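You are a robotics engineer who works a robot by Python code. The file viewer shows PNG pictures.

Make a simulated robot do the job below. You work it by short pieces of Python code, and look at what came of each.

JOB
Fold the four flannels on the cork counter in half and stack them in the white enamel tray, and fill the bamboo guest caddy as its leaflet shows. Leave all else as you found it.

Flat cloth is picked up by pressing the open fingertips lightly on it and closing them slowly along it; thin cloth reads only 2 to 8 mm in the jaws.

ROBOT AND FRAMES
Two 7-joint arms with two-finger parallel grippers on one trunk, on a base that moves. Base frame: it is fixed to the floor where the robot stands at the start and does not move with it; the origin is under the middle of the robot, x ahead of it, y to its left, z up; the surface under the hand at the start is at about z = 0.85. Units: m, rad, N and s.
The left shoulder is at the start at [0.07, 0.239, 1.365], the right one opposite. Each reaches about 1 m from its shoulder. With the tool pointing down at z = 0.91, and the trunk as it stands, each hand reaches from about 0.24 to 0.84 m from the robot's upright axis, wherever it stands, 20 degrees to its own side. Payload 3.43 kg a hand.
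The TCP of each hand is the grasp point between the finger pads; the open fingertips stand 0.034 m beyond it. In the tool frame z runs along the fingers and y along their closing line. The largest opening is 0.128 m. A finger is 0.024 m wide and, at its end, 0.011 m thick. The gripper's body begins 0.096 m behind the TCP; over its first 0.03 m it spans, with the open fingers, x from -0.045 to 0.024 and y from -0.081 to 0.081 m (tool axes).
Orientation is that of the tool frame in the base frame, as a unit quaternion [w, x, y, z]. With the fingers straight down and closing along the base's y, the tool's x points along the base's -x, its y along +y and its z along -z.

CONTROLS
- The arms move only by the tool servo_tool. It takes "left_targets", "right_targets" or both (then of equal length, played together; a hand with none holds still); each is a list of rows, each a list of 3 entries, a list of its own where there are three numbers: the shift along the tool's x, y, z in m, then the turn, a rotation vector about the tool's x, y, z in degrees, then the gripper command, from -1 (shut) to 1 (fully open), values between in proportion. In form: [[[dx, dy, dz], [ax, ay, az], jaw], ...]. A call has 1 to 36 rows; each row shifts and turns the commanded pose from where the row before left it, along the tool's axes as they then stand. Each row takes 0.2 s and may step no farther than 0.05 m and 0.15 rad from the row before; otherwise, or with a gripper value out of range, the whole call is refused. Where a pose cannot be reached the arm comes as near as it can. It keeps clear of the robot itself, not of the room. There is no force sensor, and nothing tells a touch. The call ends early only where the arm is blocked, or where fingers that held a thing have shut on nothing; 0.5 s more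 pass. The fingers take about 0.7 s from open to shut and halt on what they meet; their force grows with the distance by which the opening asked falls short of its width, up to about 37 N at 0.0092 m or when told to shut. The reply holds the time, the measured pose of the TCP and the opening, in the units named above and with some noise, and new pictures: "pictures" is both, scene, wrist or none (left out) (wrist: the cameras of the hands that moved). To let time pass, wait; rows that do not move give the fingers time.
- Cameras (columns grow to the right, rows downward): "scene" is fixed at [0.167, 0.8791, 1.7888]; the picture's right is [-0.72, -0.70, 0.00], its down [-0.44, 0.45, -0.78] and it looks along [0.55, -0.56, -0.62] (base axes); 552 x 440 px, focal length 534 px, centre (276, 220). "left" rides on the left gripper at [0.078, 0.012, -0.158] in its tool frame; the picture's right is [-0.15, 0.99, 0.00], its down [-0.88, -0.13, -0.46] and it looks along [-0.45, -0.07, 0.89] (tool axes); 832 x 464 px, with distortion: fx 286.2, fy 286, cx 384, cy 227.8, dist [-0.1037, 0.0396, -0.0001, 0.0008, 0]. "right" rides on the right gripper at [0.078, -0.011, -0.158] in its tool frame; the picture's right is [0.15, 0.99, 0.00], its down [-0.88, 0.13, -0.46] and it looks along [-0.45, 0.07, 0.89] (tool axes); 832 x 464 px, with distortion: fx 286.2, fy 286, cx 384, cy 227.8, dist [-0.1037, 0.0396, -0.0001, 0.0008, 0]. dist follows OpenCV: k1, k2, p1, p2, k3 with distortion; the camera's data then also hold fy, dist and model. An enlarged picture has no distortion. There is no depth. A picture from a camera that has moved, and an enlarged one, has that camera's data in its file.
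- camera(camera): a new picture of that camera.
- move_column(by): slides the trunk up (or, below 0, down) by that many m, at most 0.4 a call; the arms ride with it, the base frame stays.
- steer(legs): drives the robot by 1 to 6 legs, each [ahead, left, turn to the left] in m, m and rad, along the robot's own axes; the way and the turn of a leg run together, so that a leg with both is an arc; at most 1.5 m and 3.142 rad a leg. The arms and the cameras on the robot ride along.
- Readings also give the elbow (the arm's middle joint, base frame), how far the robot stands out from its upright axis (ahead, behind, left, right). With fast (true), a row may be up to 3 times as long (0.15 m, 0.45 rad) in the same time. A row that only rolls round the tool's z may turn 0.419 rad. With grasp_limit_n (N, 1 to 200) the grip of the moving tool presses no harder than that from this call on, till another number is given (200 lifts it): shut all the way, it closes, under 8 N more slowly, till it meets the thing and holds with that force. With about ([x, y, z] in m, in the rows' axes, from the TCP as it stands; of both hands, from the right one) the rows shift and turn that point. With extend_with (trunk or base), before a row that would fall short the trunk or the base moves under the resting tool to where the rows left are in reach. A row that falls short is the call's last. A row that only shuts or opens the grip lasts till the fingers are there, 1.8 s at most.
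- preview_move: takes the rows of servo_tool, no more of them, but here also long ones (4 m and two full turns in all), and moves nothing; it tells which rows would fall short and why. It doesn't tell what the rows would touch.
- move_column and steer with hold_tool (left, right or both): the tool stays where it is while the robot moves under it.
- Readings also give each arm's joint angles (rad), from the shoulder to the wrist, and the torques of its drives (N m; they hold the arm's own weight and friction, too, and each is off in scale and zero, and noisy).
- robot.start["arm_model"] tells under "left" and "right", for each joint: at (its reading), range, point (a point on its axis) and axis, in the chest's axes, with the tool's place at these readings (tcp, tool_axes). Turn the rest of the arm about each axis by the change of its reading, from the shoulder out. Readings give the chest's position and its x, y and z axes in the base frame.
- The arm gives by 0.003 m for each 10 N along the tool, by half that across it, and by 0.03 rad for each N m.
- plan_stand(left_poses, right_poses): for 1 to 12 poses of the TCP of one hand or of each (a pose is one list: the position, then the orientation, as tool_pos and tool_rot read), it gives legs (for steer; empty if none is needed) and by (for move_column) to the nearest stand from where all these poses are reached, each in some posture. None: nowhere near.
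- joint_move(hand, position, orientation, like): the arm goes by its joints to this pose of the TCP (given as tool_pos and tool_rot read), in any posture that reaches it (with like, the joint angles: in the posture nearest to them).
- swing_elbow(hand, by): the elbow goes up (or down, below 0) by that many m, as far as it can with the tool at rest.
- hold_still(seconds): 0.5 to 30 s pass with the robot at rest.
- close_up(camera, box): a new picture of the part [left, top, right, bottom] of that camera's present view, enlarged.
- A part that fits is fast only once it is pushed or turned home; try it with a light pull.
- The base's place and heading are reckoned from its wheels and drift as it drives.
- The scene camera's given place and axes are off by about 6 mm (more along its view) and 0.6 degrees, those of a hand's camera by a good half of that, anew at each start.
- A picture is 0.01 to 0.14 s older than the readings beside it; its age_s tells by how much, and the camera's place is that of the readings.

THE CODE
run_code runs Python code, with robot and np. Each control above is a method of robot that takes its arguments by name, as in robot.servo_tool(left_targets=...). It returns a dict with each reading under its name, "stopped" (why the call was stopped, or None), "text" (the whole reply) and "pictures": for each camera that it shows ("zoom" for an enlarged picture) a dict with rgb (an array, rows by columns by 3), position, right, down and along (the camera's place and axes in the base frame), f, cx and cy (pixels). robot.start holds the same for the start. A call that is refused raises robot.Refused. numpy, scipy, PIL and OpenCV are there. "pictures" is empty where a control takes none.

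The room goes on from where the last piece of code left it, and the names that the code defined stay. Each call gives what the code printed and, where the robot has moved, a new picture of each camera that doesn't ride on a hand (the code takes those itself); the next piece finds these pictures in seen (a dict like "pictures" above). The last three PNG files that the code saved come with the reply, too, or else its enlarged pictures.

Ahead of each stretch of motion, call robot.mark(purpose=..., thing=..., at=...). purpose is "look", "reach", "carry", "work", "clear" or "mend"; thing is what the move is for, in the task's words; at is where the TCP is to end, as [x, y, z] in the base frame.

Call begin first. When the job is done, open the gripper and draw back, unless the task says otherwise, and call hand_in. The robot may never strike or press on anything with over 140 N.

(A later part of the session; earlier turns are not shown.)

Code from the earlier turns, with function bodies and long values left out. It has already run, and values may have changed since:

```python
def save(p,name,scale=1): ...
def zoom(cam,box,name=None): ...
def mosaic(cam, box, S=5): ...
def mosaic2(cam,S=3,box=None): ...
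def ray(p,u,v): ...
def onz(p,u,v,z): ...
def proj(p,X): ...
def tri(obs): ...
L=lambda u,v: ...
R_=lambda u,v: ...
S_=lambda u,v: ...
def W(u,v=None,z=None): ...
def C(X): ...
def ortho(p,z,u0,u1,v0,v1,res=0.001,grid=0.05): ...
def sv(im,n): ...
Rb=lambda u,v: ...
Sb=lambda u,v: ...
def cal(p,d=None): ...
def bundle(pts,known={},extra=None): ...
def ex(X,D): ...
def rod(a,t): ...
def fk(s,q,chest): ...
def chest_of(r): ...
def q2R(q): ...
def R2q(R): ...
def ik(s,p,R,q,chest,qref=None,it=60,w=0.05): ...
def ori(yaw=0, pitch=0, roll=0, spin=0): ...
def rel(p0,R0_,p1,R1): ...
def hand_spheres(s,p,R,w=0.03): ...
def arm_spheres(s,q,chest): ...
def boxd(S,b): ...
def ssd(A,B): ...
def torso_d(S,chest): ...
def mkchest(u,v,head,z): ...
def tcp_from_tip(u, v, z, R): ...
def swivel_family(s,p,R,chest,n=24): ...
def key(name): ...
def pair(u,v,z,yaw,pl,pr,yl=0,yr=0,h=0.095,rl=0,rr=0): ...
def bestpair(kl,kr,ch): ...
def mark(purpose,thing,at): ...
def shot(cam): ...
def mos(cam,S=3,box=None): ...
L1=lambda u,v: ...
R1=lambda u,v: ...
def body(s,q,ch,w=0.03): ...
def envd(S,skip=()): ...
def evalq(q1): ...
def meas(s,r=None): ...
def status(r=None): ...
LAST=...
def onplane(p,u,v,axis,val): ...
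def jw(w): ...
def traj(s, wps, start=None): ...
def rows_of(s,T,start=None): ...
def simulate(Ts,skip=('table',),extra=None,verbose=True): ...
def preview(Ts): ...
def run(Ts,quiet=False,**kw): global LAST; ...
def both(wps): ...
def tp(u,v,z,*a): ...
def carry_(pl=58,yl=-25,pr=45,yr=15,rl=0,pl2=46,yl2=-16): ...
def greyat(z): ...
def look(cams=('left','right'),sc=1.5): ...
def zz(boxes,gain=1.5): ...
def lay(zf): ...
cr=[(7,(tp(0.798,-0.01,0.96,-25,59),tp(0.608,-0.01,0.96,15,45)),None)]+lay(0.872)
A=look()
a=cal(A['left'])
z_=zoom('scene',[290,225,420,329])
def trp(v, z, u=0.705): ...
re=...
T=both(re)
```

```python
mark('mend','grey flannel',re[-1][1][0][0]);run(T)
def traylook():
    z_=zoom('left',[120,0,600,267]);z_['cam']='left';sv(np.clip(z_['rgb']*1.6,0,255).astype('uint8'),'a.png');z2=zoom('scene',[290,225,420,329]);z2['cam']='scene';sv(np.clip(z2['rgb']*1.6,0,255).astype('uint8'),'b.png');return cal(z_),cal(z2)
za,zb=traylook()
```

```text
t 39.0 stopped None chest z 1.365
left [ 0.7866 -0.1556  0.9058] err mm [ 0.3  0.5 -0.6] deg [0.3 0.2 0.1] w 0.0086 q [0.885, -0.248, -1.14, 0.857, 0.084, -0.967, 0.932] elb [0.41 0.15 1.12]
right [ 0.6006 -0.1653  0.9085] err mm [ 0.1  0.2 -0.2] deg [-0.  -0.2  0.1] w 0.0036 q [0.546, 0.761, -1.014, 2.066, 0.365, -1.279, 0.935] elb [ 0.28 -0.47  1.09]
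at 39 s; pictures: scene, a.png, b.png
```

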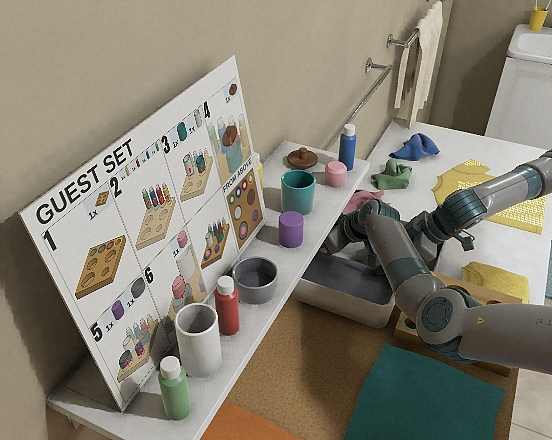

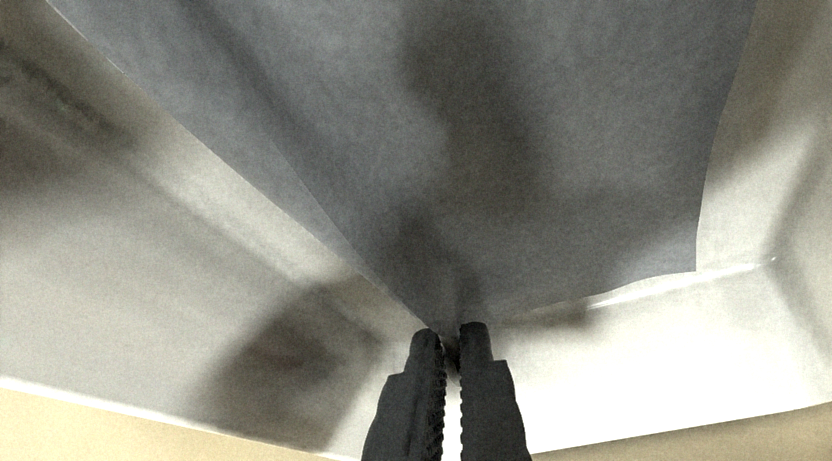

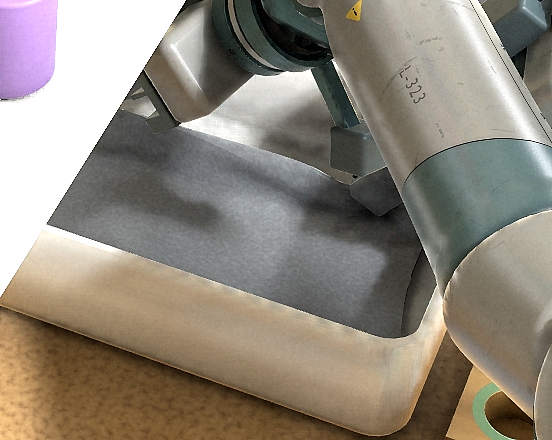

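```python
for uv in[(696,270),(705,170),(755,0)]: print(C(onz(za,*uv,0.863)))
def sbs(u_l,v_l,u_r,v_r,z,pl,pr,yl=85,yr=90): return (tp(u_l,v_l,z,yl,pl),tp(u_r,v_r,z,yr,pr))
rel_=[(1,None,jw(0.02)),(4,(tp(0.79,-0.15,0.925,-20,53),tp(0.60,-0.155,0.925,12,38)),None)]
for pl in(10,18,25,32):
    nx=[(4,(tp(0.72,-0.08,0.965,-18,52),tp(0.56,-0.13,0.975,20,38)),None),(8,(tp(0.56,0.14,0.96,30,30),tp(0.46,-0.03,0.96,60,36)),jw(0.04)),(8,sbs(0.415,0.25,0.415,0.06,0.89,pl,35),jw(0.05)),(3,sbs(0.415,0.25,0.415,0.06,0.853,pl,35),None)]
    T=both(rel_+nx);print(pl);QS=simulate(T);preview(T)
```

```text
[ 0.8262 -0.057   0.863 ]
[ 0.7632 -0.0617  0.863 ]
[ 0.7147 -0.0586  0.863 ]
10
{'l:shelf': (0.043, 3), 'l:wall': (0.049, 0), 'l:trayL': (0.042, 11), 'l:trayR': (0.016, 0), 'l:trayN': (0.047, 2), 'l:trayF': (0.036, 0), 'l:torso': (0.006, 0), 'r:trayR': (0.008, 0), 'r:trayN': (0.012, 0), 'r:caddy': (0.031, 27), 'arms': (0.018, 1), 'left IK': (-0.075, 16)}
left n 28 max step 0.034 m 9.6 deg end q [ 0.79  0.71 -1.41  2.21  0.85 -1.79  2.91] limit margin [1.76 0.16 1.02 0.23 1.92 0.02 0.06]
right n 28 max step 0.020 m 5.8 deg end q [ 0.73  0.63 -1.41  2.11  0.92 -1.   -0.19] limit margin [1.7  1.03 1.15 0.07 1.91 0.57 2.05]
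PREVIEW: every row is in reach
18
{'l:shelf': (0.043, 3), 'l:wall': (0.049, 0), 'l:trayL': (0.041, 11), 'l:trayR': (0.016, 0), 'l:trayN': (0.047, 2), 'l:trayF': (0.036, 0), 'l:torso': (0.006, 0), 'r:trayR': (0.008, 0), 'r:trayN': (0.012, 0), 'r:caddy': (0.031, 27), 'arms': (0.018, 1), 'left IK': (-0.054, 15)}
left n 28 max step 0.034 m 9.3 deg end q [ 0.8   0.61 -1.45  2.18  0.81 -1.95  2.96] limit margin [1.77 0.16 0.95 0.26 1.9  0.02 0.02]
right n 28 max step 0.020 m 5.8 deg end q [ 0.73  0.63 -1.41  2.11  0.92 -1.   -0.19] limit margin [1.7  1.03 1.15 0.07 1.91 0.57 2.05]
PREVIEW: every row is in reach
25
{'l:shelf': (0.043, 3), 'l:wall': (0.049, 0), 'l:trayL': (0.041, 11), 'l:trayR': (0.016, 0), 'l:trayN': (0.047, 2), 'l:trayF': (0.036, 0), 'l:torso': (0.006, 0), 'r:trayR': (0.008, 0), 'r:trayN': (0.012, 0), 'r:caddy': (0.031, 27), 'arms': (0.018, 1), 'left IK': (-0.052, 15)}
left n 28 max step 0.035 m 9.1 deg end q [ 0.84  0.54 -1.53  2.13  0.82 -1.99  2.98] limit margin [1.77 0.16 0.85 0.29 1.87 0.02 0.02]
right n 28 max step 0.020 m 5.8 deg end q [ 0.73  0.63 -1.41  2.11  0.92 -1.   -0.19] limit margin [1.7  1.03 1.15 0.07 1.91 0.57 2.05]
PREVIEW: left hand would fall short: row 23, 24, 25, 26, 27, 28 (row 23: joint 6, 7 at its end (1 is at the shoulder); short by 0.021 m and 0.105 rad; the last pose is in reach with the trunk moved by -0.05 m; with extend_with the robot looks for a place from which the rows are in reach)
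32
{'l:shelf': (0.043, 3), 'l:wall': (0.049, 0), 'l:trayL': (0.041, 11), 'l:trayR': (0.016, 0), 'l:trayN': (0.047, 2), 'l:trayF': (0.036, 0), 'l:torso': (0.006, 0), 'r:trayR': (0.008, 0), 'r:trayN': (0.012, 0), 'r:caddy': (0.031, 27), 'arms': (0.018, 1), 'left IK': (-0.086, 24)}
left n 28 max step 0.035 m 9.1 deg end q [ 0.89  0.47 -1.63  2.08  0.84 -1.99  2.98] limit margin [1.73 0.16 0.75 0.33 1.84 0.02 0.02]
right n 28 max step 0.020 m 5.8 deg end q [ 0.73  0.63 -1.41  2.11  0.92 -1.   -0.19] limit margin [1.7  1.03 1.15 0.07 1.91 0.57 2.05]
PREVIEW: left hand would fall short: row 22, 23, 24, 25, 26, 27, 28 (row 22: joint 6, 7 at its end (1 is at the shoulder); short by 0.013 m and 0.07 rad; the last pose is in reach with the trunk moved by -0.1 m; with extend_with the robot looks for a place from which the rows are in reach)
at 39 s; pictures: scene
```

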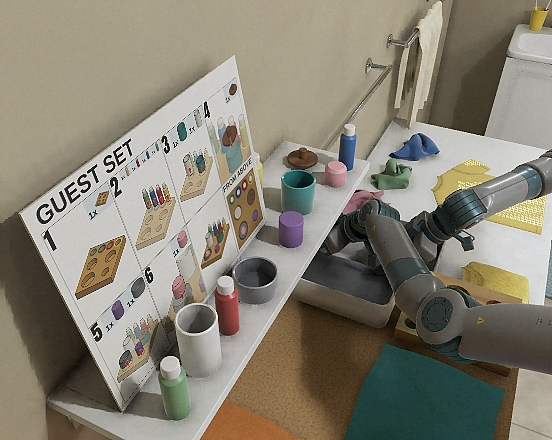

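```python
for pl,yl,pr,yr in[(12,-10,5,8),(18,-14,10,10),(8,-8,0,5)]:
    nx=[(4,(tp(0.72,-0.08,0.965,-18,52),tp(0.55,-0.12,0.975,14,34)),None),(7,(tp(0.59,0.09,0.95,-16,28),tp(0.41,0.04,0.95,12,15)),jw(0.04)),(5,(tp(0.515,0.146,0.885,yl,pl),tp(0.325,0.15,0.885,yr,pr)),jw(0.05)),(3,(tp(0.515,0.146,0.853,yl,pl),tp(0.325,0.15,0.853,yr,pr)),None)]
    T=both(rel_+nx);print('u',pl,pr);QS=simulate(T);preview(T)
    ch=chest_of(LAST);print('end arms',ssd(body('left',QS[-1]['left'],ch,0.05),body('right',QS[-1]['right'],ch,0.05)),torso_d(body('right',QS[-1]['right'],ch)[:-2],ch).min())
for pl,yl in[(12,78),(18,75)]:
    nx=[(4,(tp(0.72,-0.08,0.965,-18,52),tp(0.56,-0.13,0.975,20,38)),None),(8,(tp(0.58,0.14,0.95,15,18),tp(0.46,-0.03,0.96,55,36)),jw(0.04)),(9,sbs(0.415,0.25,0.415,0.06,0.89,pl,35,yl,86),jw(0.05)),(3,sbs(0.415,0.25,0.415,0.06,0.853,pl,35,yl,86),None)]
    T=both(rel_+nx);print(pl);QS=simulate(T);preview(T)
```

```text
u 12 5
{'l:shelf': (0.043, 3), 'l:wall': (0.049, 0), 'l:trayL': (0.038, 12), 'l:trayR': (0.016, 0), 'l:trayN': (0.047, 2), 'l:trayF': (0.036, 0), 'l:torso': (0.006, 0), 'r:trayR': (0.008, 0), 'r:trayN': (0.012, 0), 'r:torso': (0.019, 23), 'arms': (0.016, 19), 'right IK': (-0.003, 13)}
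left n 24 max step 0.032 m 4.5 deg end q [ 0.55  0.47 -1.01  2.05  0.57 -1.76  0.95] limit margin [1.71 0.16 1.4  0.38 2.24 0.15 2.03]
right n 24 max step 0.038 m 3.2 deg end q [ 0.75  0.02 -1.6   2.01  0.7  -1.87  1.72] limit margin [1.7  0.4  0.97 0.08 2.08 0.02 1.25]
PREVIEW: every row is in reach
end arms 0.01620514684392939 0.018713247508378876
u 18 10
{'l:shelf': (0.043, 3), 'l:wall': (0.049, 0), 'l:trayL': (0.038, 12), 'l:trayR': (0.016, 0), 'l:trayN': (0.047, 2), 'l:trayF': (0.036, 0), 'l:torso': (0.006, 0), 'r:trayR': (0.008, 0), 'r:trayN': (0.012, 0), 'r:torso': (0.003, 20), 'arms': (0.016, 7), 'right IK': (-0.002, 13)}
left n 24 max step 0.032 m 4.5 deg end q [ 0.53  0.51 -1.04  2.11  0.49 -1.67  0.92] limit margin [1.68 0.16 1.4  0.33 2.32 0.22 2.06]
right n 24 max step 0.039 m 3.4 deg end q [ 0.76  0.01 -1.67  2.05  0.62 -1.88  1.74] limit margin [1.7  0.4  0.9  0.09 2.11 0.02 1.24]
PREVIEW: every row is in reach
end arms 0.019952421301428727 0.0032837761478274816
u 8 0
{'l:shelf': (0.043, 3), 'l:wall': (0.049, 0), 'l:trayL': (0.039, 12), 'l:trayR': (0.016, 0), 'l:trayN': (0.047, 2), 'l:trayF': (0.036, 0), 'l:torso': (0.006, 0), 'r:trayR': (0.008, 0), 'r:trayN': (0.012, 0), 'r:torso': (0.031, 20), 'arms': (0.013, 19), 'right IK': (-0.003, 13)}
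left n 24 max step 0.032 m 5.6 deg end q [ 0.57  0.44 -0.99  2.    0.63 -1.81  0.97] limit margin [1.72 0.16 1.4  0.4  2.19 0.11 2.01]
right n 24 max step 0.038 m 4.3 deg end q [ 0.73  0.02 -1.54  1.96  0.77 -1.87  1.72] limit margin [1.7  0.4  1.03 0.08 2.03 0.02 1.25]
PREVIEW: every row is in reach
end arms 0.014372286052527355 0.03229980837448829
12
{'l:shelf': (0.043, 3), 'l:wall': (0.049, 0), 'l:trayL': (0.039, 11), 'l:trayR': (0.016, 0), 'l:trayN': (0.047, 2), 'l:trayF': (0.036, 0), 'l:torso': (0.006, 0), 'r:trayR': (0.008, 0), 'r:trayN': (0.012, 0), 'r:caddy': (0.029, 28), 'arms': (0.018, 1), 'left IK': (-0.004, 16)}
left n 29 max step 0.034 m 9.5 deg end q [ 0.69  0.67 -1.3   2.22  0.76 -1.89  2.74] limit margin [1.84 0.16 1.26 0.22 2.   0.02 0.22]
right n 29 max step 0.020 m 5.0 deg end q [ 0.7   0.63 -1.41  2.13  0.84 -1.01 -0.09] limit margin [1.7  1.03 1.16 0.05 1.98 0.57 2.05]
PREVIEW: every row is in reach
18
{'l:shelf': (0.043, 3), 'l:wall': (0.049, 0), 'l:trayL': (0.039, 11), 'l:trayR': (0.016, 0), 'l:trayN': (0.047, 2), 'l:trayF': (0.036, 0), 'l:torso': (0.006, 0), 'r:trayR': (0.008, 0), 'r:trayN': (0.012, 0), 'r:caddy': (0.029, 28), 'arms': (0.018, 1), 'left IK': (-0.004, 16)}
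left n 29 max step 0.034 m 9.0 deg end q [ 0.84  0.63 -1.52  2.21  0.77 -1.91  2.84] limit margin [1.84 0.16 1.05 0.22 1.99 0.02 0.13]
right n 29 max step 0.020 m 5.0 deg end q [ 0.7   0.63 -1.41  2.13  0.84 -1.01 -0.09] limit margin [1.7  1.03 1.16 0.05 1.98 0.57 2.05]
PREVIEW: every row is in reach
at 39 s; pictures: scene
```

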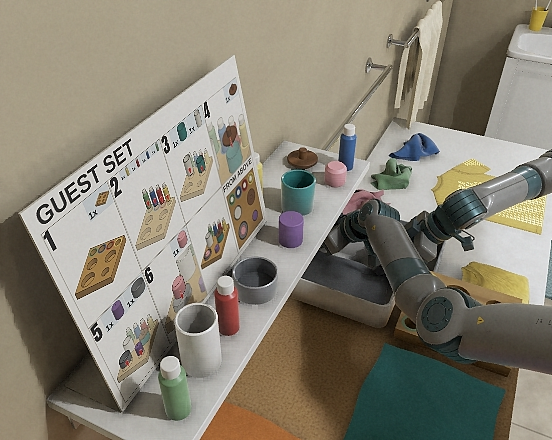

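```python
out1=[(1,None,jw(0.02)),(4,(tp(0.79,-0.152,0.925,-20,53),tp(0.60,-0.157,0.925,12,38)),None),(4,(tp(0.72,-0.08,0.965,-20,52),tp(0.54,-0.12,0.975,14,30)),None)]
T=both(out1);simulate(T)
mark('clear','grey flannel',out1[-1][1][0][0]);run(T);A=look(('left',));za,zb=traylook()
```

```text
{'l:shelf': (0.043, 3), 'l:wall': (0.049, 0), 'l:trayR': (0.016, 0), 'l:trayN': (0.047, 2), 'l:trayF': (0.036, 0), 'l:torso': (0.006, 0), 'r:trayR': (0.008, 0), 'r:trayN': (0.012, 0), 'arms': (0.018, 1)}
left n 9 max step 0.036 m 3.3 deg end q [ 0.77  0.11 -1.15  1.68  0.07 -1.28  0.92] limit margin [1.93 0.16 1.4  0.81 2.77 0.73 2.07]
right n 9 max step 0.028 m 2.8 deg end q [ 0.67  0.72 -1.    2.38  0.56 -1.69  1.01] limit margin [1.7  1.12 1.55 0.13 2.3  0.32 2.  ]
t 41.6 stopped None chest z 1.3647
left [ 0.6953 -0.0711  0.9955] err mm [ 0.5 -0.3  0.1] deg [-0.  -0.1  0. ] w 0.0194 q [0.789, 0.115, -1.176, 1.684, 0.066, -1.29, 0.942] elb [0.4  0.3  1.07]
right [ 0.5234 -0.1253  1.0102] err mm [-0.1 -1.2 -0.2] deg [-0.1 -0.3  0.1] w 0.0194 q [0.672, 0.737, -1.004, 2.396, 0.562, -1.674, 1.014] elb [ 0.31 -0.46  1.11]
at 42 s; pictures: scene, l.png, a.png, b.png
```

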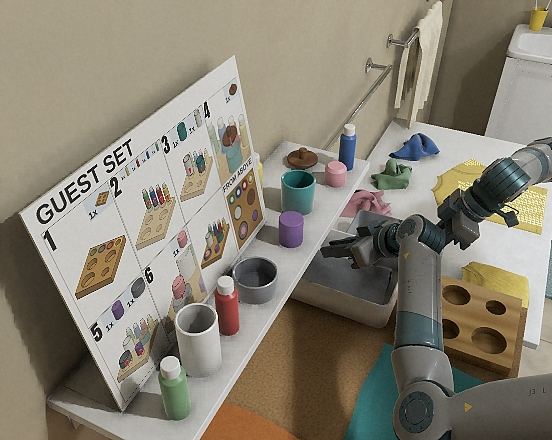

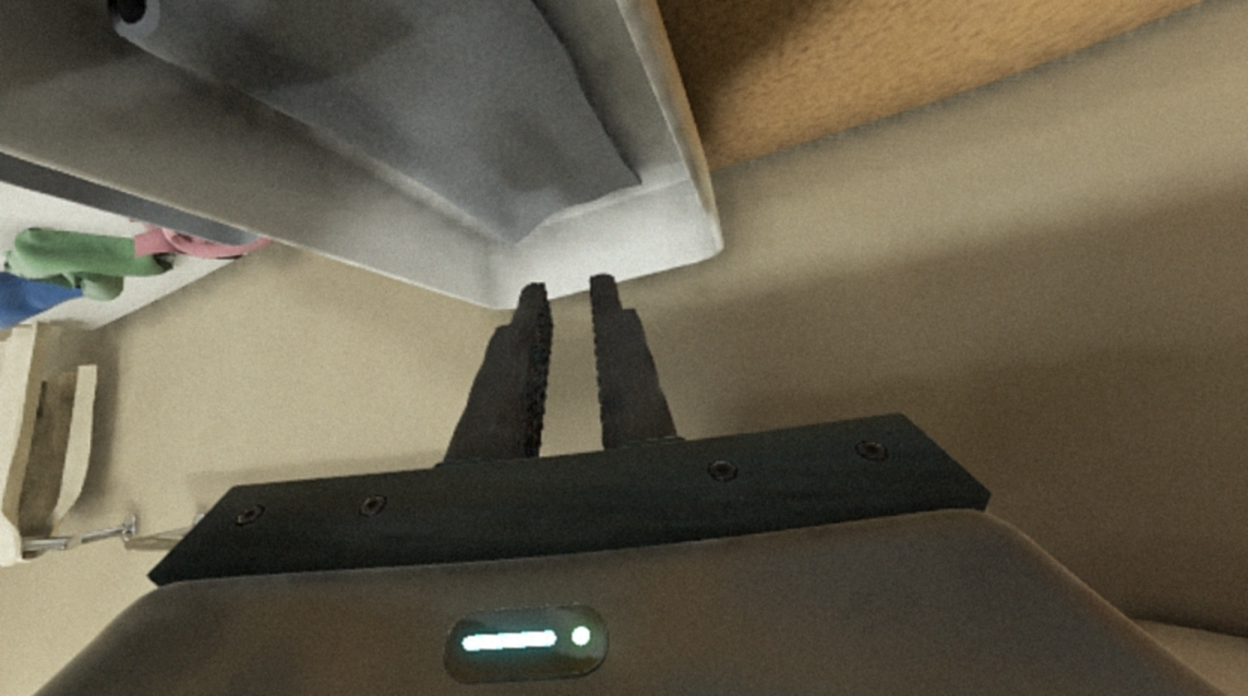

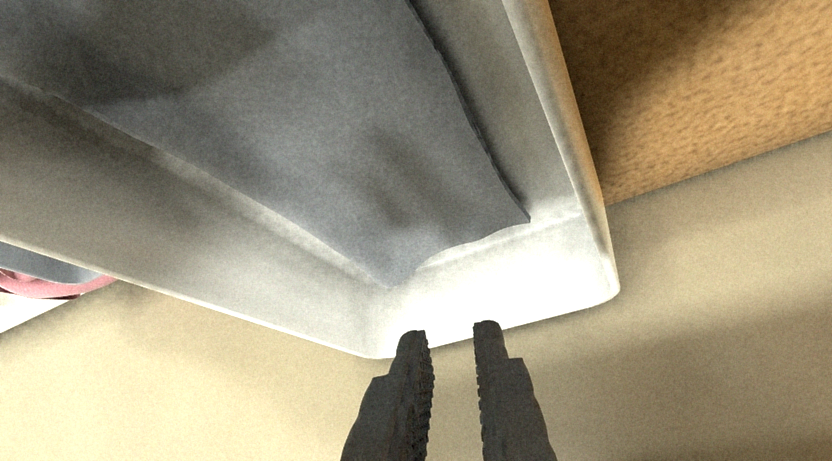

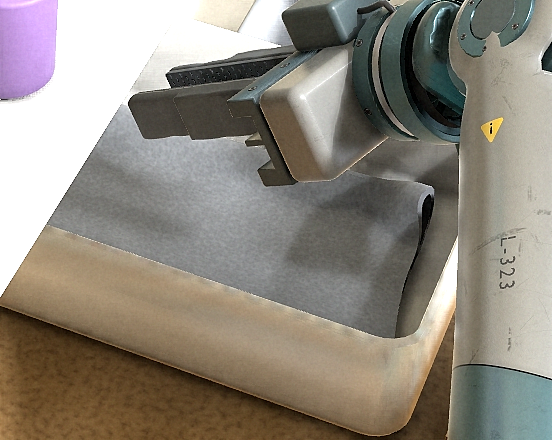

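```python
def tealat(z): return (tp(0.519,0.1445,z,-12,16),tp(0.329,0.149,z,7,9))
nx=[(7,(tp(0.60,0.09,0.95,-18,28),tp(0.41,0.04,0.95,12,10)),jw(0.04)),(5,tealat(0.885),jw(0.05)),(4,tealat(0.8515),None)]
T=both(nx);simulate(T);preview(T)
mark('reach','teal flannel',tealat(0.8515)[0][0]);run(T);print(LAST['left_joint torques'],LAST['right_joint torques']);A=look()
```

```text
{'l:trayL': (0.036, 3), 'r:torso': (0.009, 11), 'arms': (0.018, 15)}
left n 16 max step 0.038 m 4.6 deg end q [ 0.58  0.51 -1.08  2.07  0.53 -1.68  0.97] limit margin [1.73 0.54 1.4  0.37 2.27 0.23 2.01]
right n 16 max step 0.039 m 4.2 deg end q [ 0.75  0.02 -1.64  2.03  0.63 -1.88  1.76] limit margin [1.84 0.4  0.93 0.13 2.03 0.02 1.21]
PREVIEW: every row is in reach
t 45.4 stopped None chest z 1.3654
left [0.5099 0.149  0.8888] err mm [0.1 2.6 1.3] deg [ 0.  -0.1  0.2] w 0.0504 q [0.578, 0.504, -1.082, 2.084, 0.529, -1.695, 0.983] elb [0.31 0.47 1.05]
right [0.3231 0.1497 0.8886] err mm [-0.6  1.4  1.6] deg [0.  0.2 0. ] w 0.049 q [0.995, -0.021, -1.857, 2.049, 0.801, -1.688, 2.007] elb [ 0.44 -0.15  1.12]
[15.66, 3.01, 8.26, 5.15, -0.09, 0.07, 0.06] [25.11, -4.33, 3.63, 3.79, 0.21, -0.08, -0.33]
at 45 s; pictures: scene, l.png, r.png
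```

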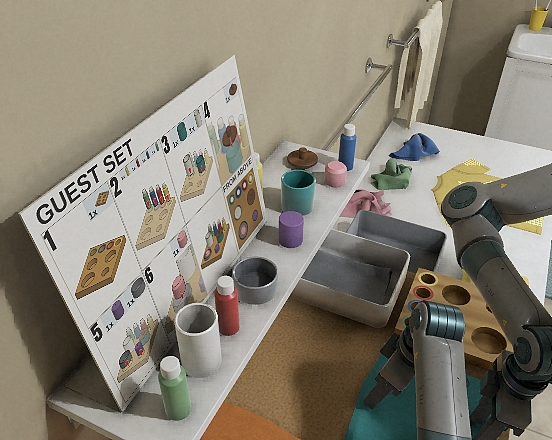

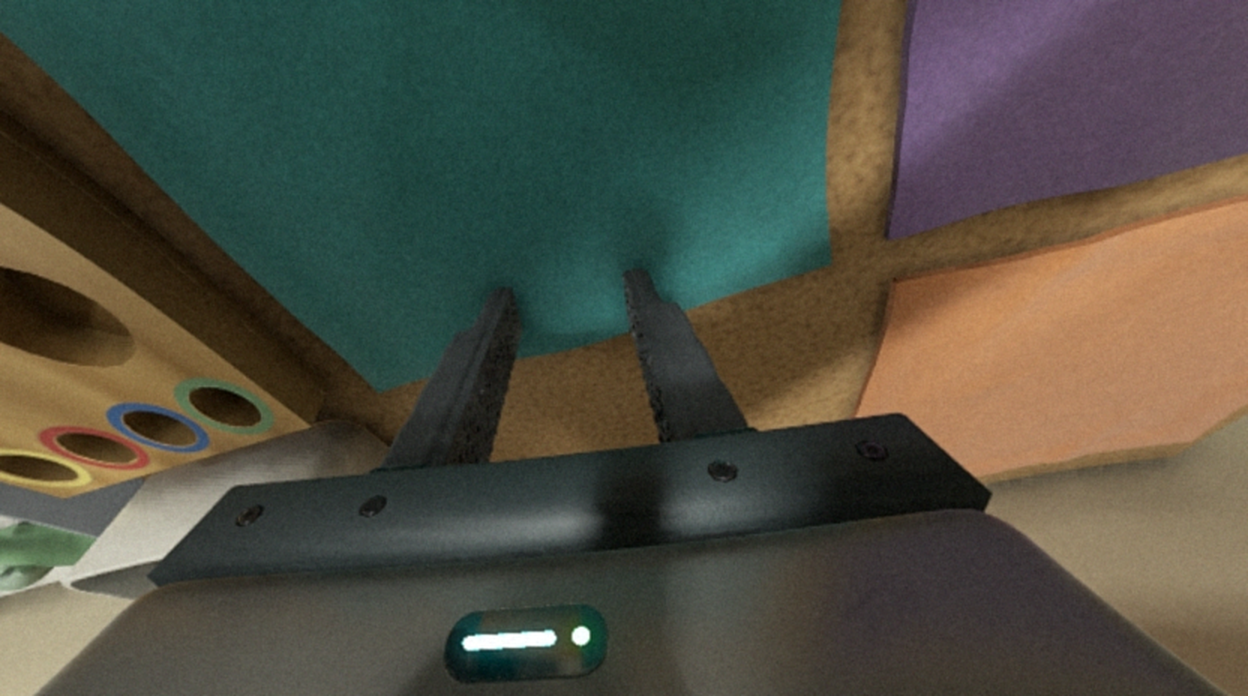

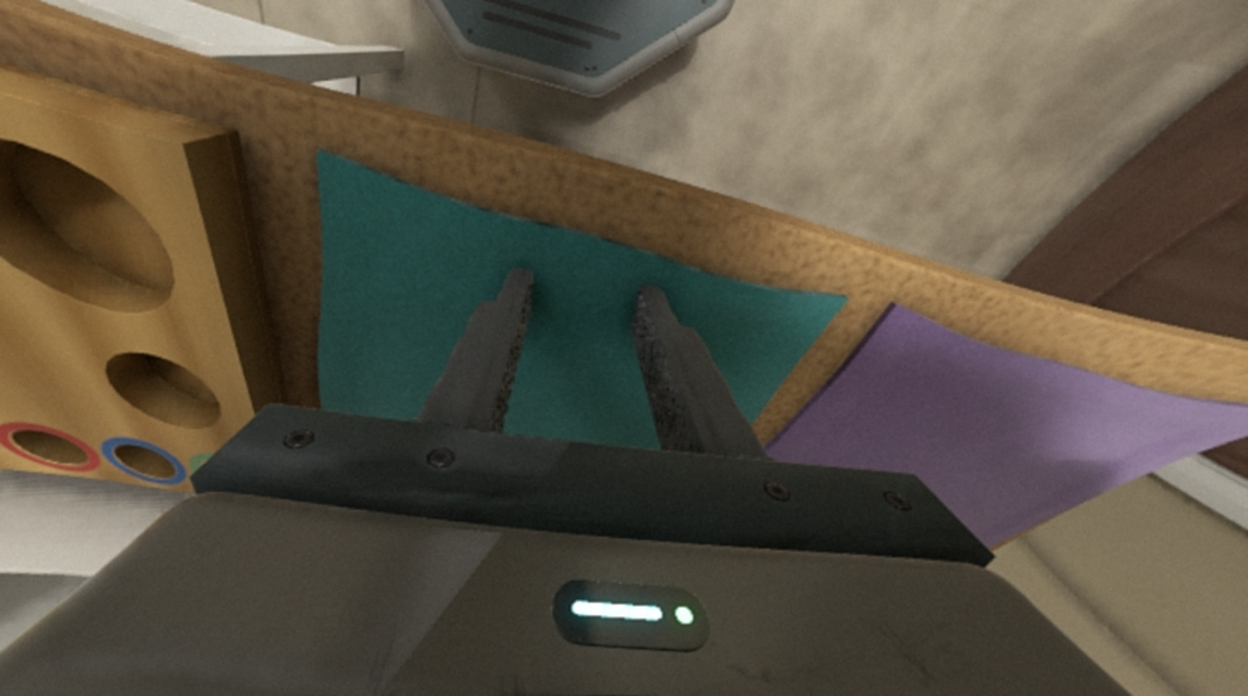

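```python
def pinch(kfun,z):
    run(both([(8,kfun(z-0.0005),jw(0.016)),(1,None,-1),(1,None,None)]))
mark('work','teal flannel',tealat(0.851)[0][0]);pinch(tealat,0.8515)
zz([('left',[200,90,560,290]),('right',[200,80,580,290])])
ok=min(LAST['left_width'],LAST['right_width'])>0.002
up=[(3,(tp(0.522,0.1445,0.885,-14,17),tp(0.332,0.149,0.885,8,9)),-1),(5,(tp(0.56,0.1445,0.975,-18,24),tp(0.37,0.147,0.975,10,8)),None)]
def laypath(zf,vf=-0.162):
    return [(3,(tp(0.80,-0.068,0.937,-22,55),tp(0.61,-0.068,0.937,14,42)),None),(3,(tp(0.805,-0.113,min(zf+0.026,0.932),-18,51),tp(0.615,-0.113,min(zf+0.026,0.932),12,39)),None),(4,trp(vf,zf),None)]
cr=[(6,(tp(0.70,0.12,0.975,-24,48),tp(0.51,0.12,0.975,13,28)),None),(5,(tp(0.79,0.045,0.965,-26,60),tp(0.60,0.045,0.965,15,44)),None),(3,(tp(0.798,-0.015,0.952,-25,58),tp(0.608,-0.015,0.952,15,44)),None)]+laypath(0.887)
T=both(up+cr);simulate(T);preview(T)
```

```text
t 52.8 stopped None chest z 1.3653
left [0.5098 0.1486 0.8888] err mm [-0.   2.1  1.8] deg [-0.2  0.   0.1] w 0.0054 q [0.576, 0.503, -1.08, 2.082, 0.531, -1.695, 0.983] elb [0.31 0.47 1.05]
right [0.3234 0.1502 0.8886] err mm [-0.4  1.8  2.1] deg [-0.2  0.2  0. ] w 0.0076 q [0.997, -0.024, -1.857, 2.046, 0.803, -1.691, 2.005] elb [ 0.44 -0.15  1.12]
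{'l:shelf': (0.035, 26), 'l:trayL': (0.025, 22), 'l:trayR': (0.026, 31), 'l:trayN': (0.049, 31), 'l:trayF': (0.04, 31), 'l:torso': (0.001, 31), 'r:trayL': (0.027, 22), 'r:trayR': (0.019, 31), 'r:trayN': (0.019, 31), 'r:torso': (0.011, 0), 'arms': (0.011, 8)}
left n 32 max step 0.026 m 4.9 deg end q [ 0.83 -0.25 -1.02  0.91 -0.01 -0.95  0.84] limit margin [1.74 0.16 1.49 0.29 2.2  0.19 2.03]
right n 32 max step 0.026 m 4.4 deg end q [ 1.27  0.82 -1.97  2.08  0.33 -1.05  1.57] limit margin [1.68 0.37 0.59 0.32 1.79 0.21 1.  ]
PREVIEW: every row is in reach
at 53 s; pictures: scene, z.png
```

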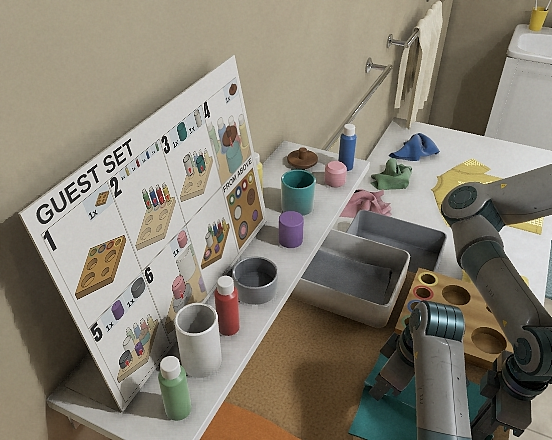

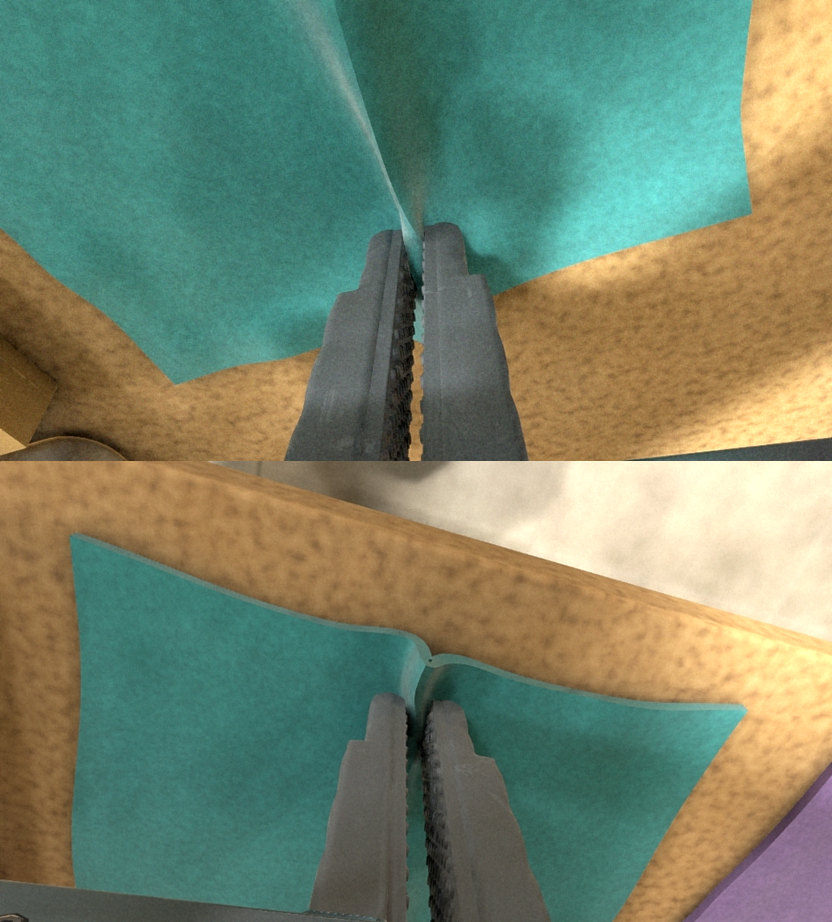

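```python
up=[(3,(tp(0.522,0.1445,0.885,-17,16),tp(0.332,0.149,0.885,9,9)),-1),(5,(tp(0.56,0.1445,0.975,-25,23),tp(0.37,0.147,0.975,13,10)),None)]
cr=[(6,(tp(0.70,0.12,0.975,-27,48),tp(0.51,0.12,0.975,15,29)),None),(5,(tp(0.79,0.06,0.968,-26,60),tp(0.60,0.06,0.968,15,44)),None)]
T=both(up+cr);simulate(T);preview(T)
mark('work','teal flannel',up[-1][1][0][0]);run({s:T[s][:8] for s in T},quiet=True) if False else None
mark('carry','teal flannel',cr[-1][1][0][0]);run(T);A=look()
```

```text
{'l:shelf': (0.042, 18), 'r:torso': (0.011, 0), 'arms': (0.019, 0)}
left n 19 max step 0.028 m 5.0 deg end q [ 0.69  0.38 -0.94  1.67  0.23 -0.87  0.63] limit margin [1.74 0.78 1.49 0.3  2.12 0.24 2.04]
right n 19 max step 0.027 m 4.0 deg end q [ 1.28  0.35 -1.85  2.13  0.36 -1.47  1.7 ] limit margin [1.68 0.37 0.71 0.35 1.82 0.22 1.01]
PREVIEW: every row is in reach
t 57.1 stopped None chest z 1.365
left [0.7628 0.0742 0.9949] err mm [-0.7  1.3 -0.5] deg [ 0.1  0.2 -0. ] w 0.005 q [0.684, 0.38, -0.939, 1.696, 0.222, -0.892, 0.627] elb [0.36 0.42 1.06]
right [0.5792 0.0546 1.0011] err mm [2.1 0.8 0.3] deg [-0.2 -0.1 -0.2] w 0.004 q [1.297, 0.346, -1.868, 2.142, 0.363, -1.484, 1.723] elb [ 0.49 -0.31  1.24]
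at 58 s; pictures: scene, l.png, r.png
```

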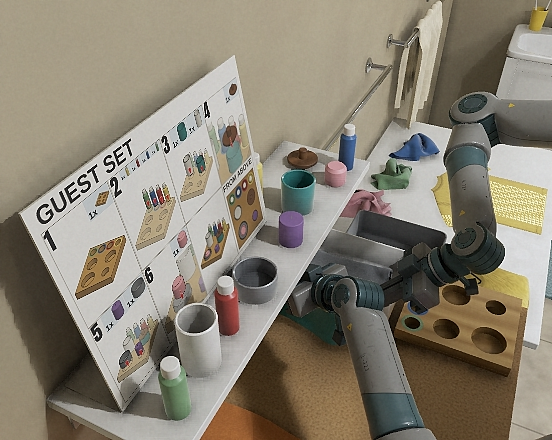

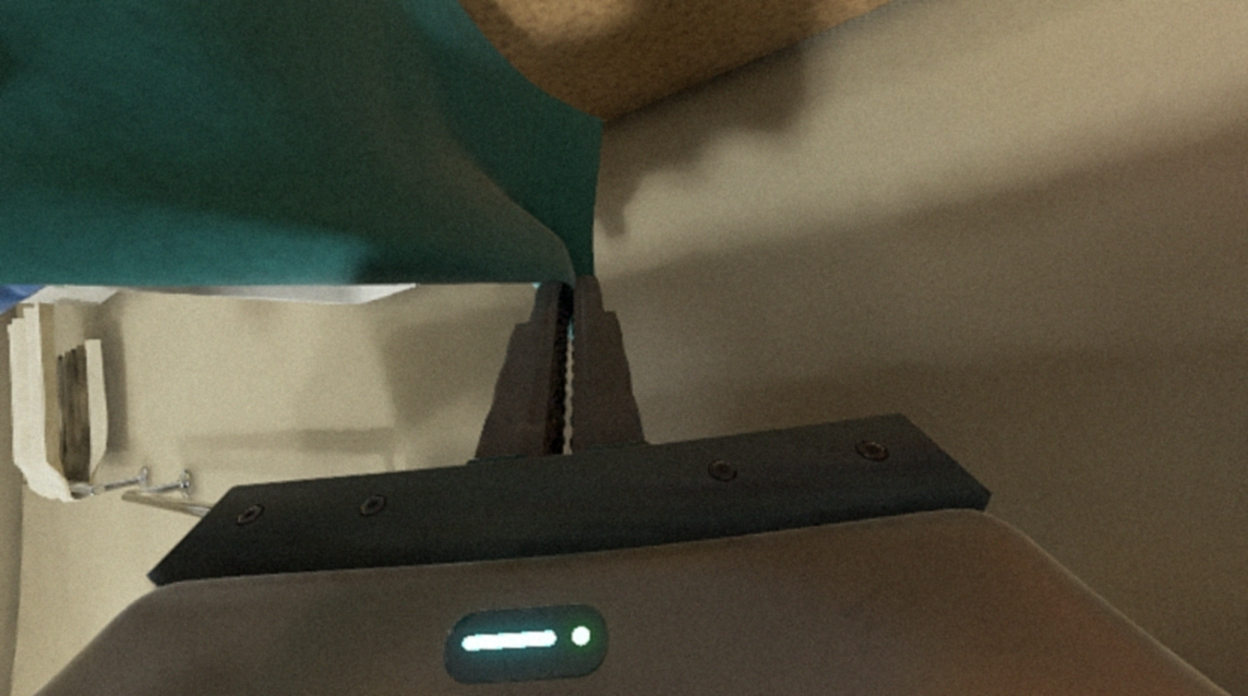

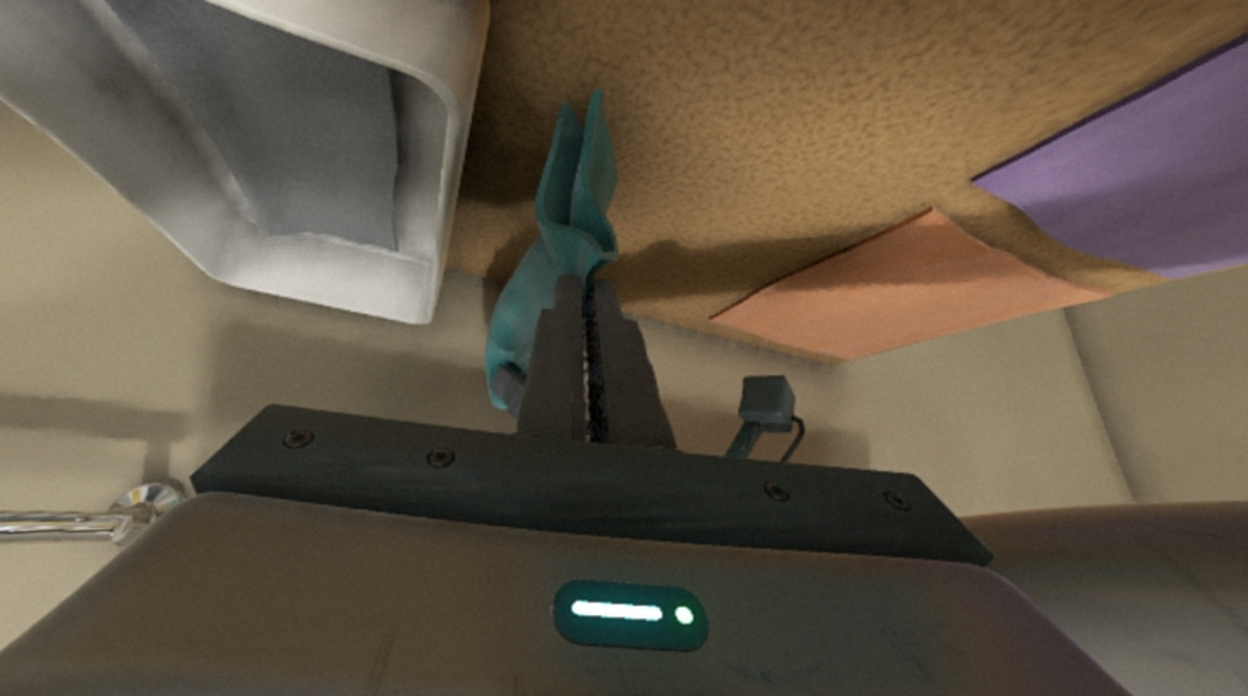

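```python
def laypath(zf,h=0.095,vf=-0.162,prf=33,ylf=-15,plf=45):
    zm=min(zf+0.026,0.932)
    return [(4,(tp(0.703+h,-0.015,0.952,-25,58),tp(0.703-h,-0.015,0.952,15,prf+9)),None),(3,(tp(0.705+h,-0.068,0.937,-23,55),tp(0.705-h,-0.068,0.937,14,prf+7)),None),(3,(tp(0.71+h,-0.113,zm,-21,51),tp(0.71-h,-0.113,zm,13,prf+4)),None),(4,(tp(0.713+h,vf,zf,ylf,plf),tp(0.713-h,vf,zf,11,prf)),None)]
cr=laypath(0.887,h=0.0925,prf=29,ylf=-19)
T=both(cr);simulate(T);preview(T)
mark('carry','teal flannel',cr[-1][1][0][0]);run(T);za,zb=traylook()
```

```text
{'l:shelf': (0.031, 13), 'l:trayL': (0.025, 4), 'l:trayR': (0.026, 13), 'l:trayF': (0.042, 13), 'l:brR4': (0.046, 13), 'l:torso': (0.003, 13), 'r:trayL': (0.027, 4), 'r:trayR': (0.02, 13), 'r:trayN': (0.028, 12), 'arms': (0.01, 13)}
left n 14 max step 0.025 m 2.1 deg end q [ 0.83 -0.23 -0.99  0.94  0.07 -0.97  0.73] limit margin [1.84 0.17 1.57 0.84 2.65 1.02 2.27]
right n 14 max step 0.025 m 2.0 deg end q [ 1.34  0.79 -1.97  2.03  0.58 -1.03  1.44] limit margin [1.63 0.77 0.59 0.36 2.28 0.55 1.29]
PREVIEW: every row is in reach
t 61.7 stopped None chest z 1.3644
left [ 0.7831 -0.154   0.9188] err mm [ 0.3  0.2 -0.7] deg [ 0.1 -0.1 -0.2] w 0.0047 q [0.822, -0.23, -0.988, 0.958, 0.063, -0.984, 0.724] elb [0.4  0.16 1.1 ]
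right [ 0.6047 -0.1653  0.9221] err mm [ 0.3 -0.2 -0.5] deg [ 0.2 -0.1  0.1] w 0.004 q [1.335, 0.794, -1.969, 2.046, 0.576, -1.03, 1.445] elb [ 0.4  -0.48  1.28]
at 62 s; pictures: scene, a.png, b.png
```

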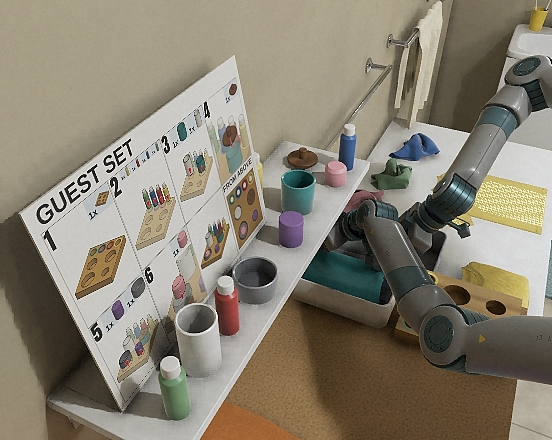

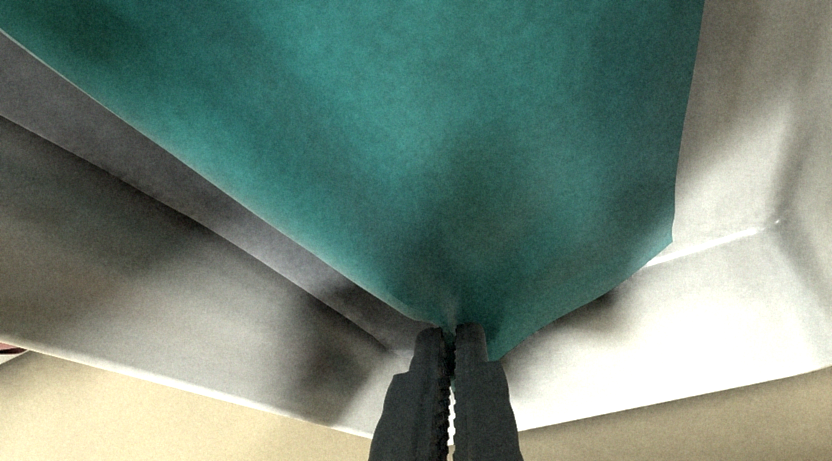

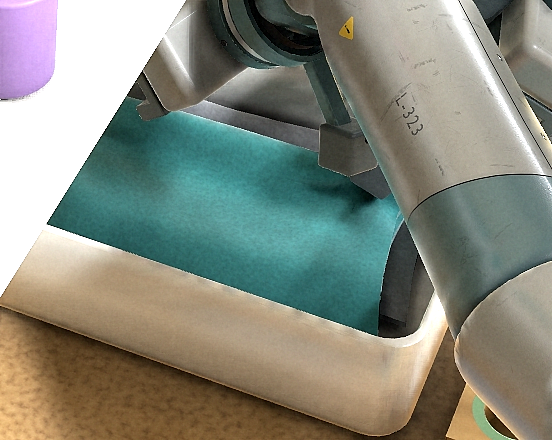

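```python
for uv in[(672,243),(680,150),(703,0)]: print('teal free',C(onz(za,*uv,0.865)))
for uv in[(0,115),(200,222),(390,350)]: print('grey fold',C(onz(za,*uv,0.868)))
for uv in[(385,318),(406,322)]: print('grey corner',C(onz(zb,*uv,0.862)))
print('teal near',C(onz(zb,379,330,0.868)),C(onz(zb,384,270,0.875)))
z_=zoom('scene',[350,270,410,318]);sv(np.clip(z_['rgb']*2.2,0,255).astype('uint8'),'b.png');A=look()
```

```text
teal free [ 0.822 -0.066  0.865]
teal free [ 0.7686 -0.0629  0.865 ]
teal free [ 0.7235 -0.0581  0.865 ]
grey fold [ 0.665  -0.2121  0.868 ]
grey fold [ 0.7128 -0.2068  0.868 ]
grey fold [ 0.8346 -0.2135  0.868 ]
grey corner [ 0.5816 -0.0897  0.862 ]
grey corner [ 0.5703 -0.0919  0.862 ]
teal near [ 0.5809 -0.0741  0.868 ] [ 0.5907 -0.1119  0.875 ]
at 62 s; pictures: b.png, l.png, r.png
```

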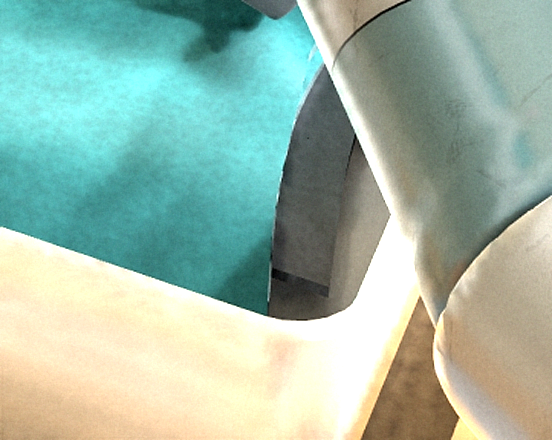

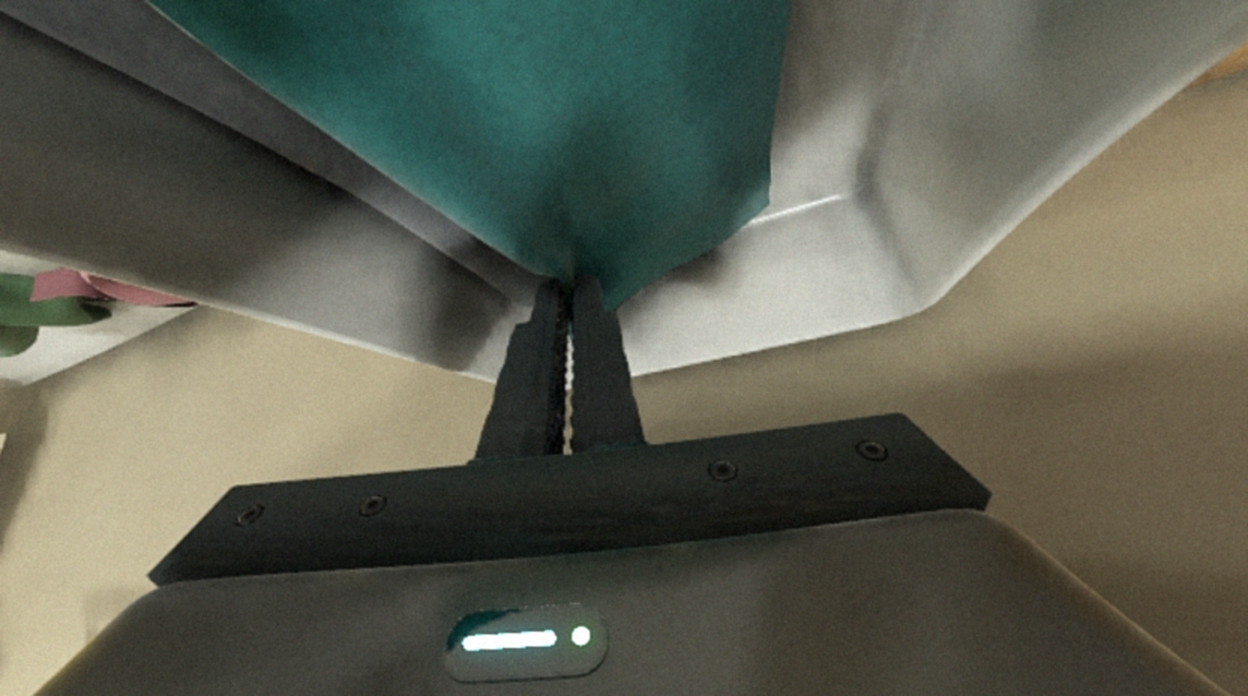

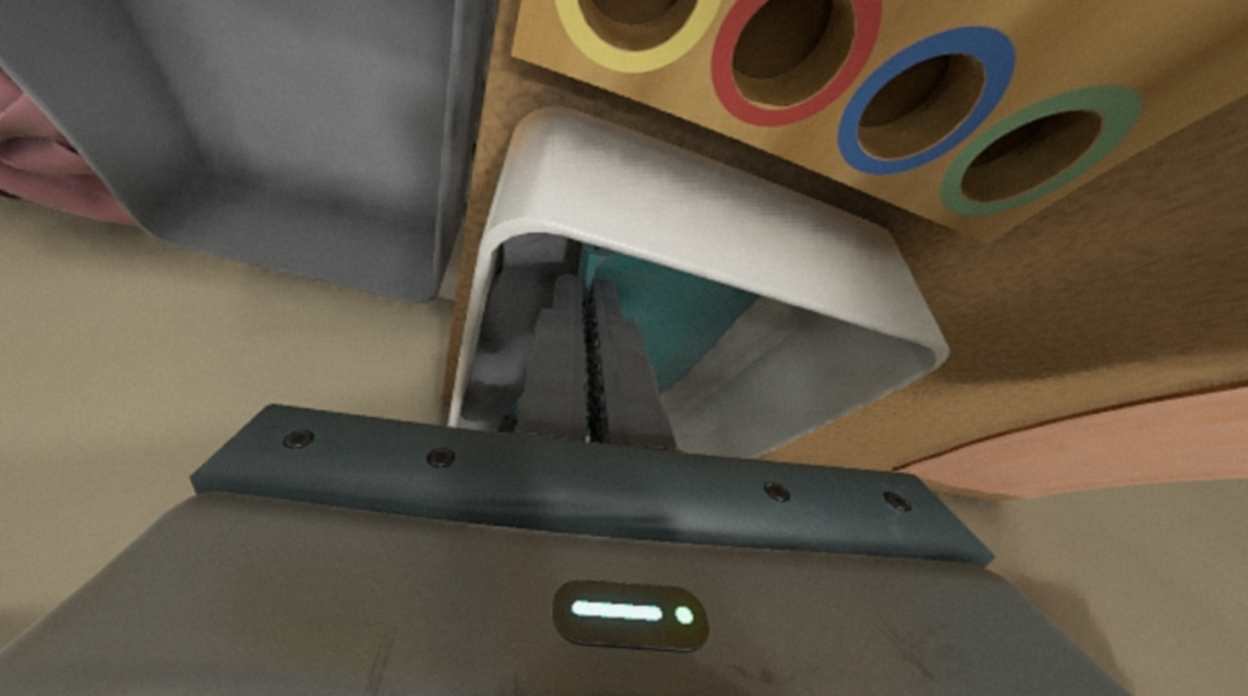

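```python
h=0.0925
fin=[(3,(tp(0.712+h,-0.168,0.905,-22,50),tp(0.712-h,-0.168,0.905,10,32)),None),(2,(tp(0.712+h,-0.172,0.897,-21,48),tp(0.712-h,-0.172,0.897,9,31)),None)]
out1=[(1,None,jw(0.018)),(4,(tp(0.785,-0.16,0.94,-24,57),tp(0.60,-0.165,0.945,11,35)),None),(4,(tp(0.72,-0.08,0.97,-20,52),tp(0.54,-0.12,0.98,18,32)),None)]
T=both(fin+out1);simulate(T);preview(T)
mark('carry','teal flannel',fin[-1][1][0][0]);run(both(fin))
mark('clear','teal flannel',out1[-1][1][0][0]);run(both(out1));A=look(('left',));za,zb=traylook()
```

```text
{'l:shelf': (0.032, 0), 'l:trayR': (0.008, 5), 'l:trayN': (0.049, 8), 'l:trayF': (0.04, 5), 'l:brR4': (0.049, 0), 'l:torso': (0.003, 4), 'r:trayR': (0.002, 5), 'r:trayN': (0.029, 5), 'arms': (0.008, 8)}
left n 14 max step 0.036 m 3.3 deg end q [ 0.66  0.05 -0.99  1.69  0.   -1.3   0.74] limit margin [1.81 0.18 1.55 0.82 2.8  0.71 2.25]
right n 14 max step 0.027 m 2.6 deg end q [ 1.43  0.82 -1.94  2.4   0.57 -1.26  1.5 ] limit margin [1.54 1.19 0.6  0.11 2.29 0.75 1.49]
PREVIEW: every row is in reach
t 63.3 stopped None chest z 1.3647
left [ 0.7813 -0.1619  0.928 ] err mm [ 0.3  1.  -0.7] deg [ 0.1  0.2 -0.2] w 0.0047 q [0.81, -0.218, -0.997, 0.998, 0.044, -0.955, 0.717] elb [0.4  0.17 1.09]
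right [ 0.6027 -0.1752  0.9324] err mm [ 0.5 -0.5  0.1] deg [-0.1 -0.  -0. ] w 0.004 q [1.339, 0.82, -1.967, 2.084, 0.531, -1.063, 1.497] elb [ 0.39 -0.49  1.28]
t 66.1 stopped None chest z 1.3643
left [ 0.695  -0.0705  0.9997] err mm [ 0.2  0.3 -0.7] deg [ 0.  -0.1 -0.1] w 0.0176 q [0.674, 0.054, -1.009, 1.695, 0.003, -1.304, 0.763] elb [0.37 0.28 1.04]
right [ 0.5234 -0.1262  1.0147] err mm [ 0.5 -0.7 -0.5] deg [0.2 0.  0.1] w 0.018 q [1.429, 0.829, -1.944, 2.412, 0.564, -1.246, 1.503] elb [ 0.4  -0.49  1.31]
at 66 s; pictures: scene, l.png, a.png, b.png
```

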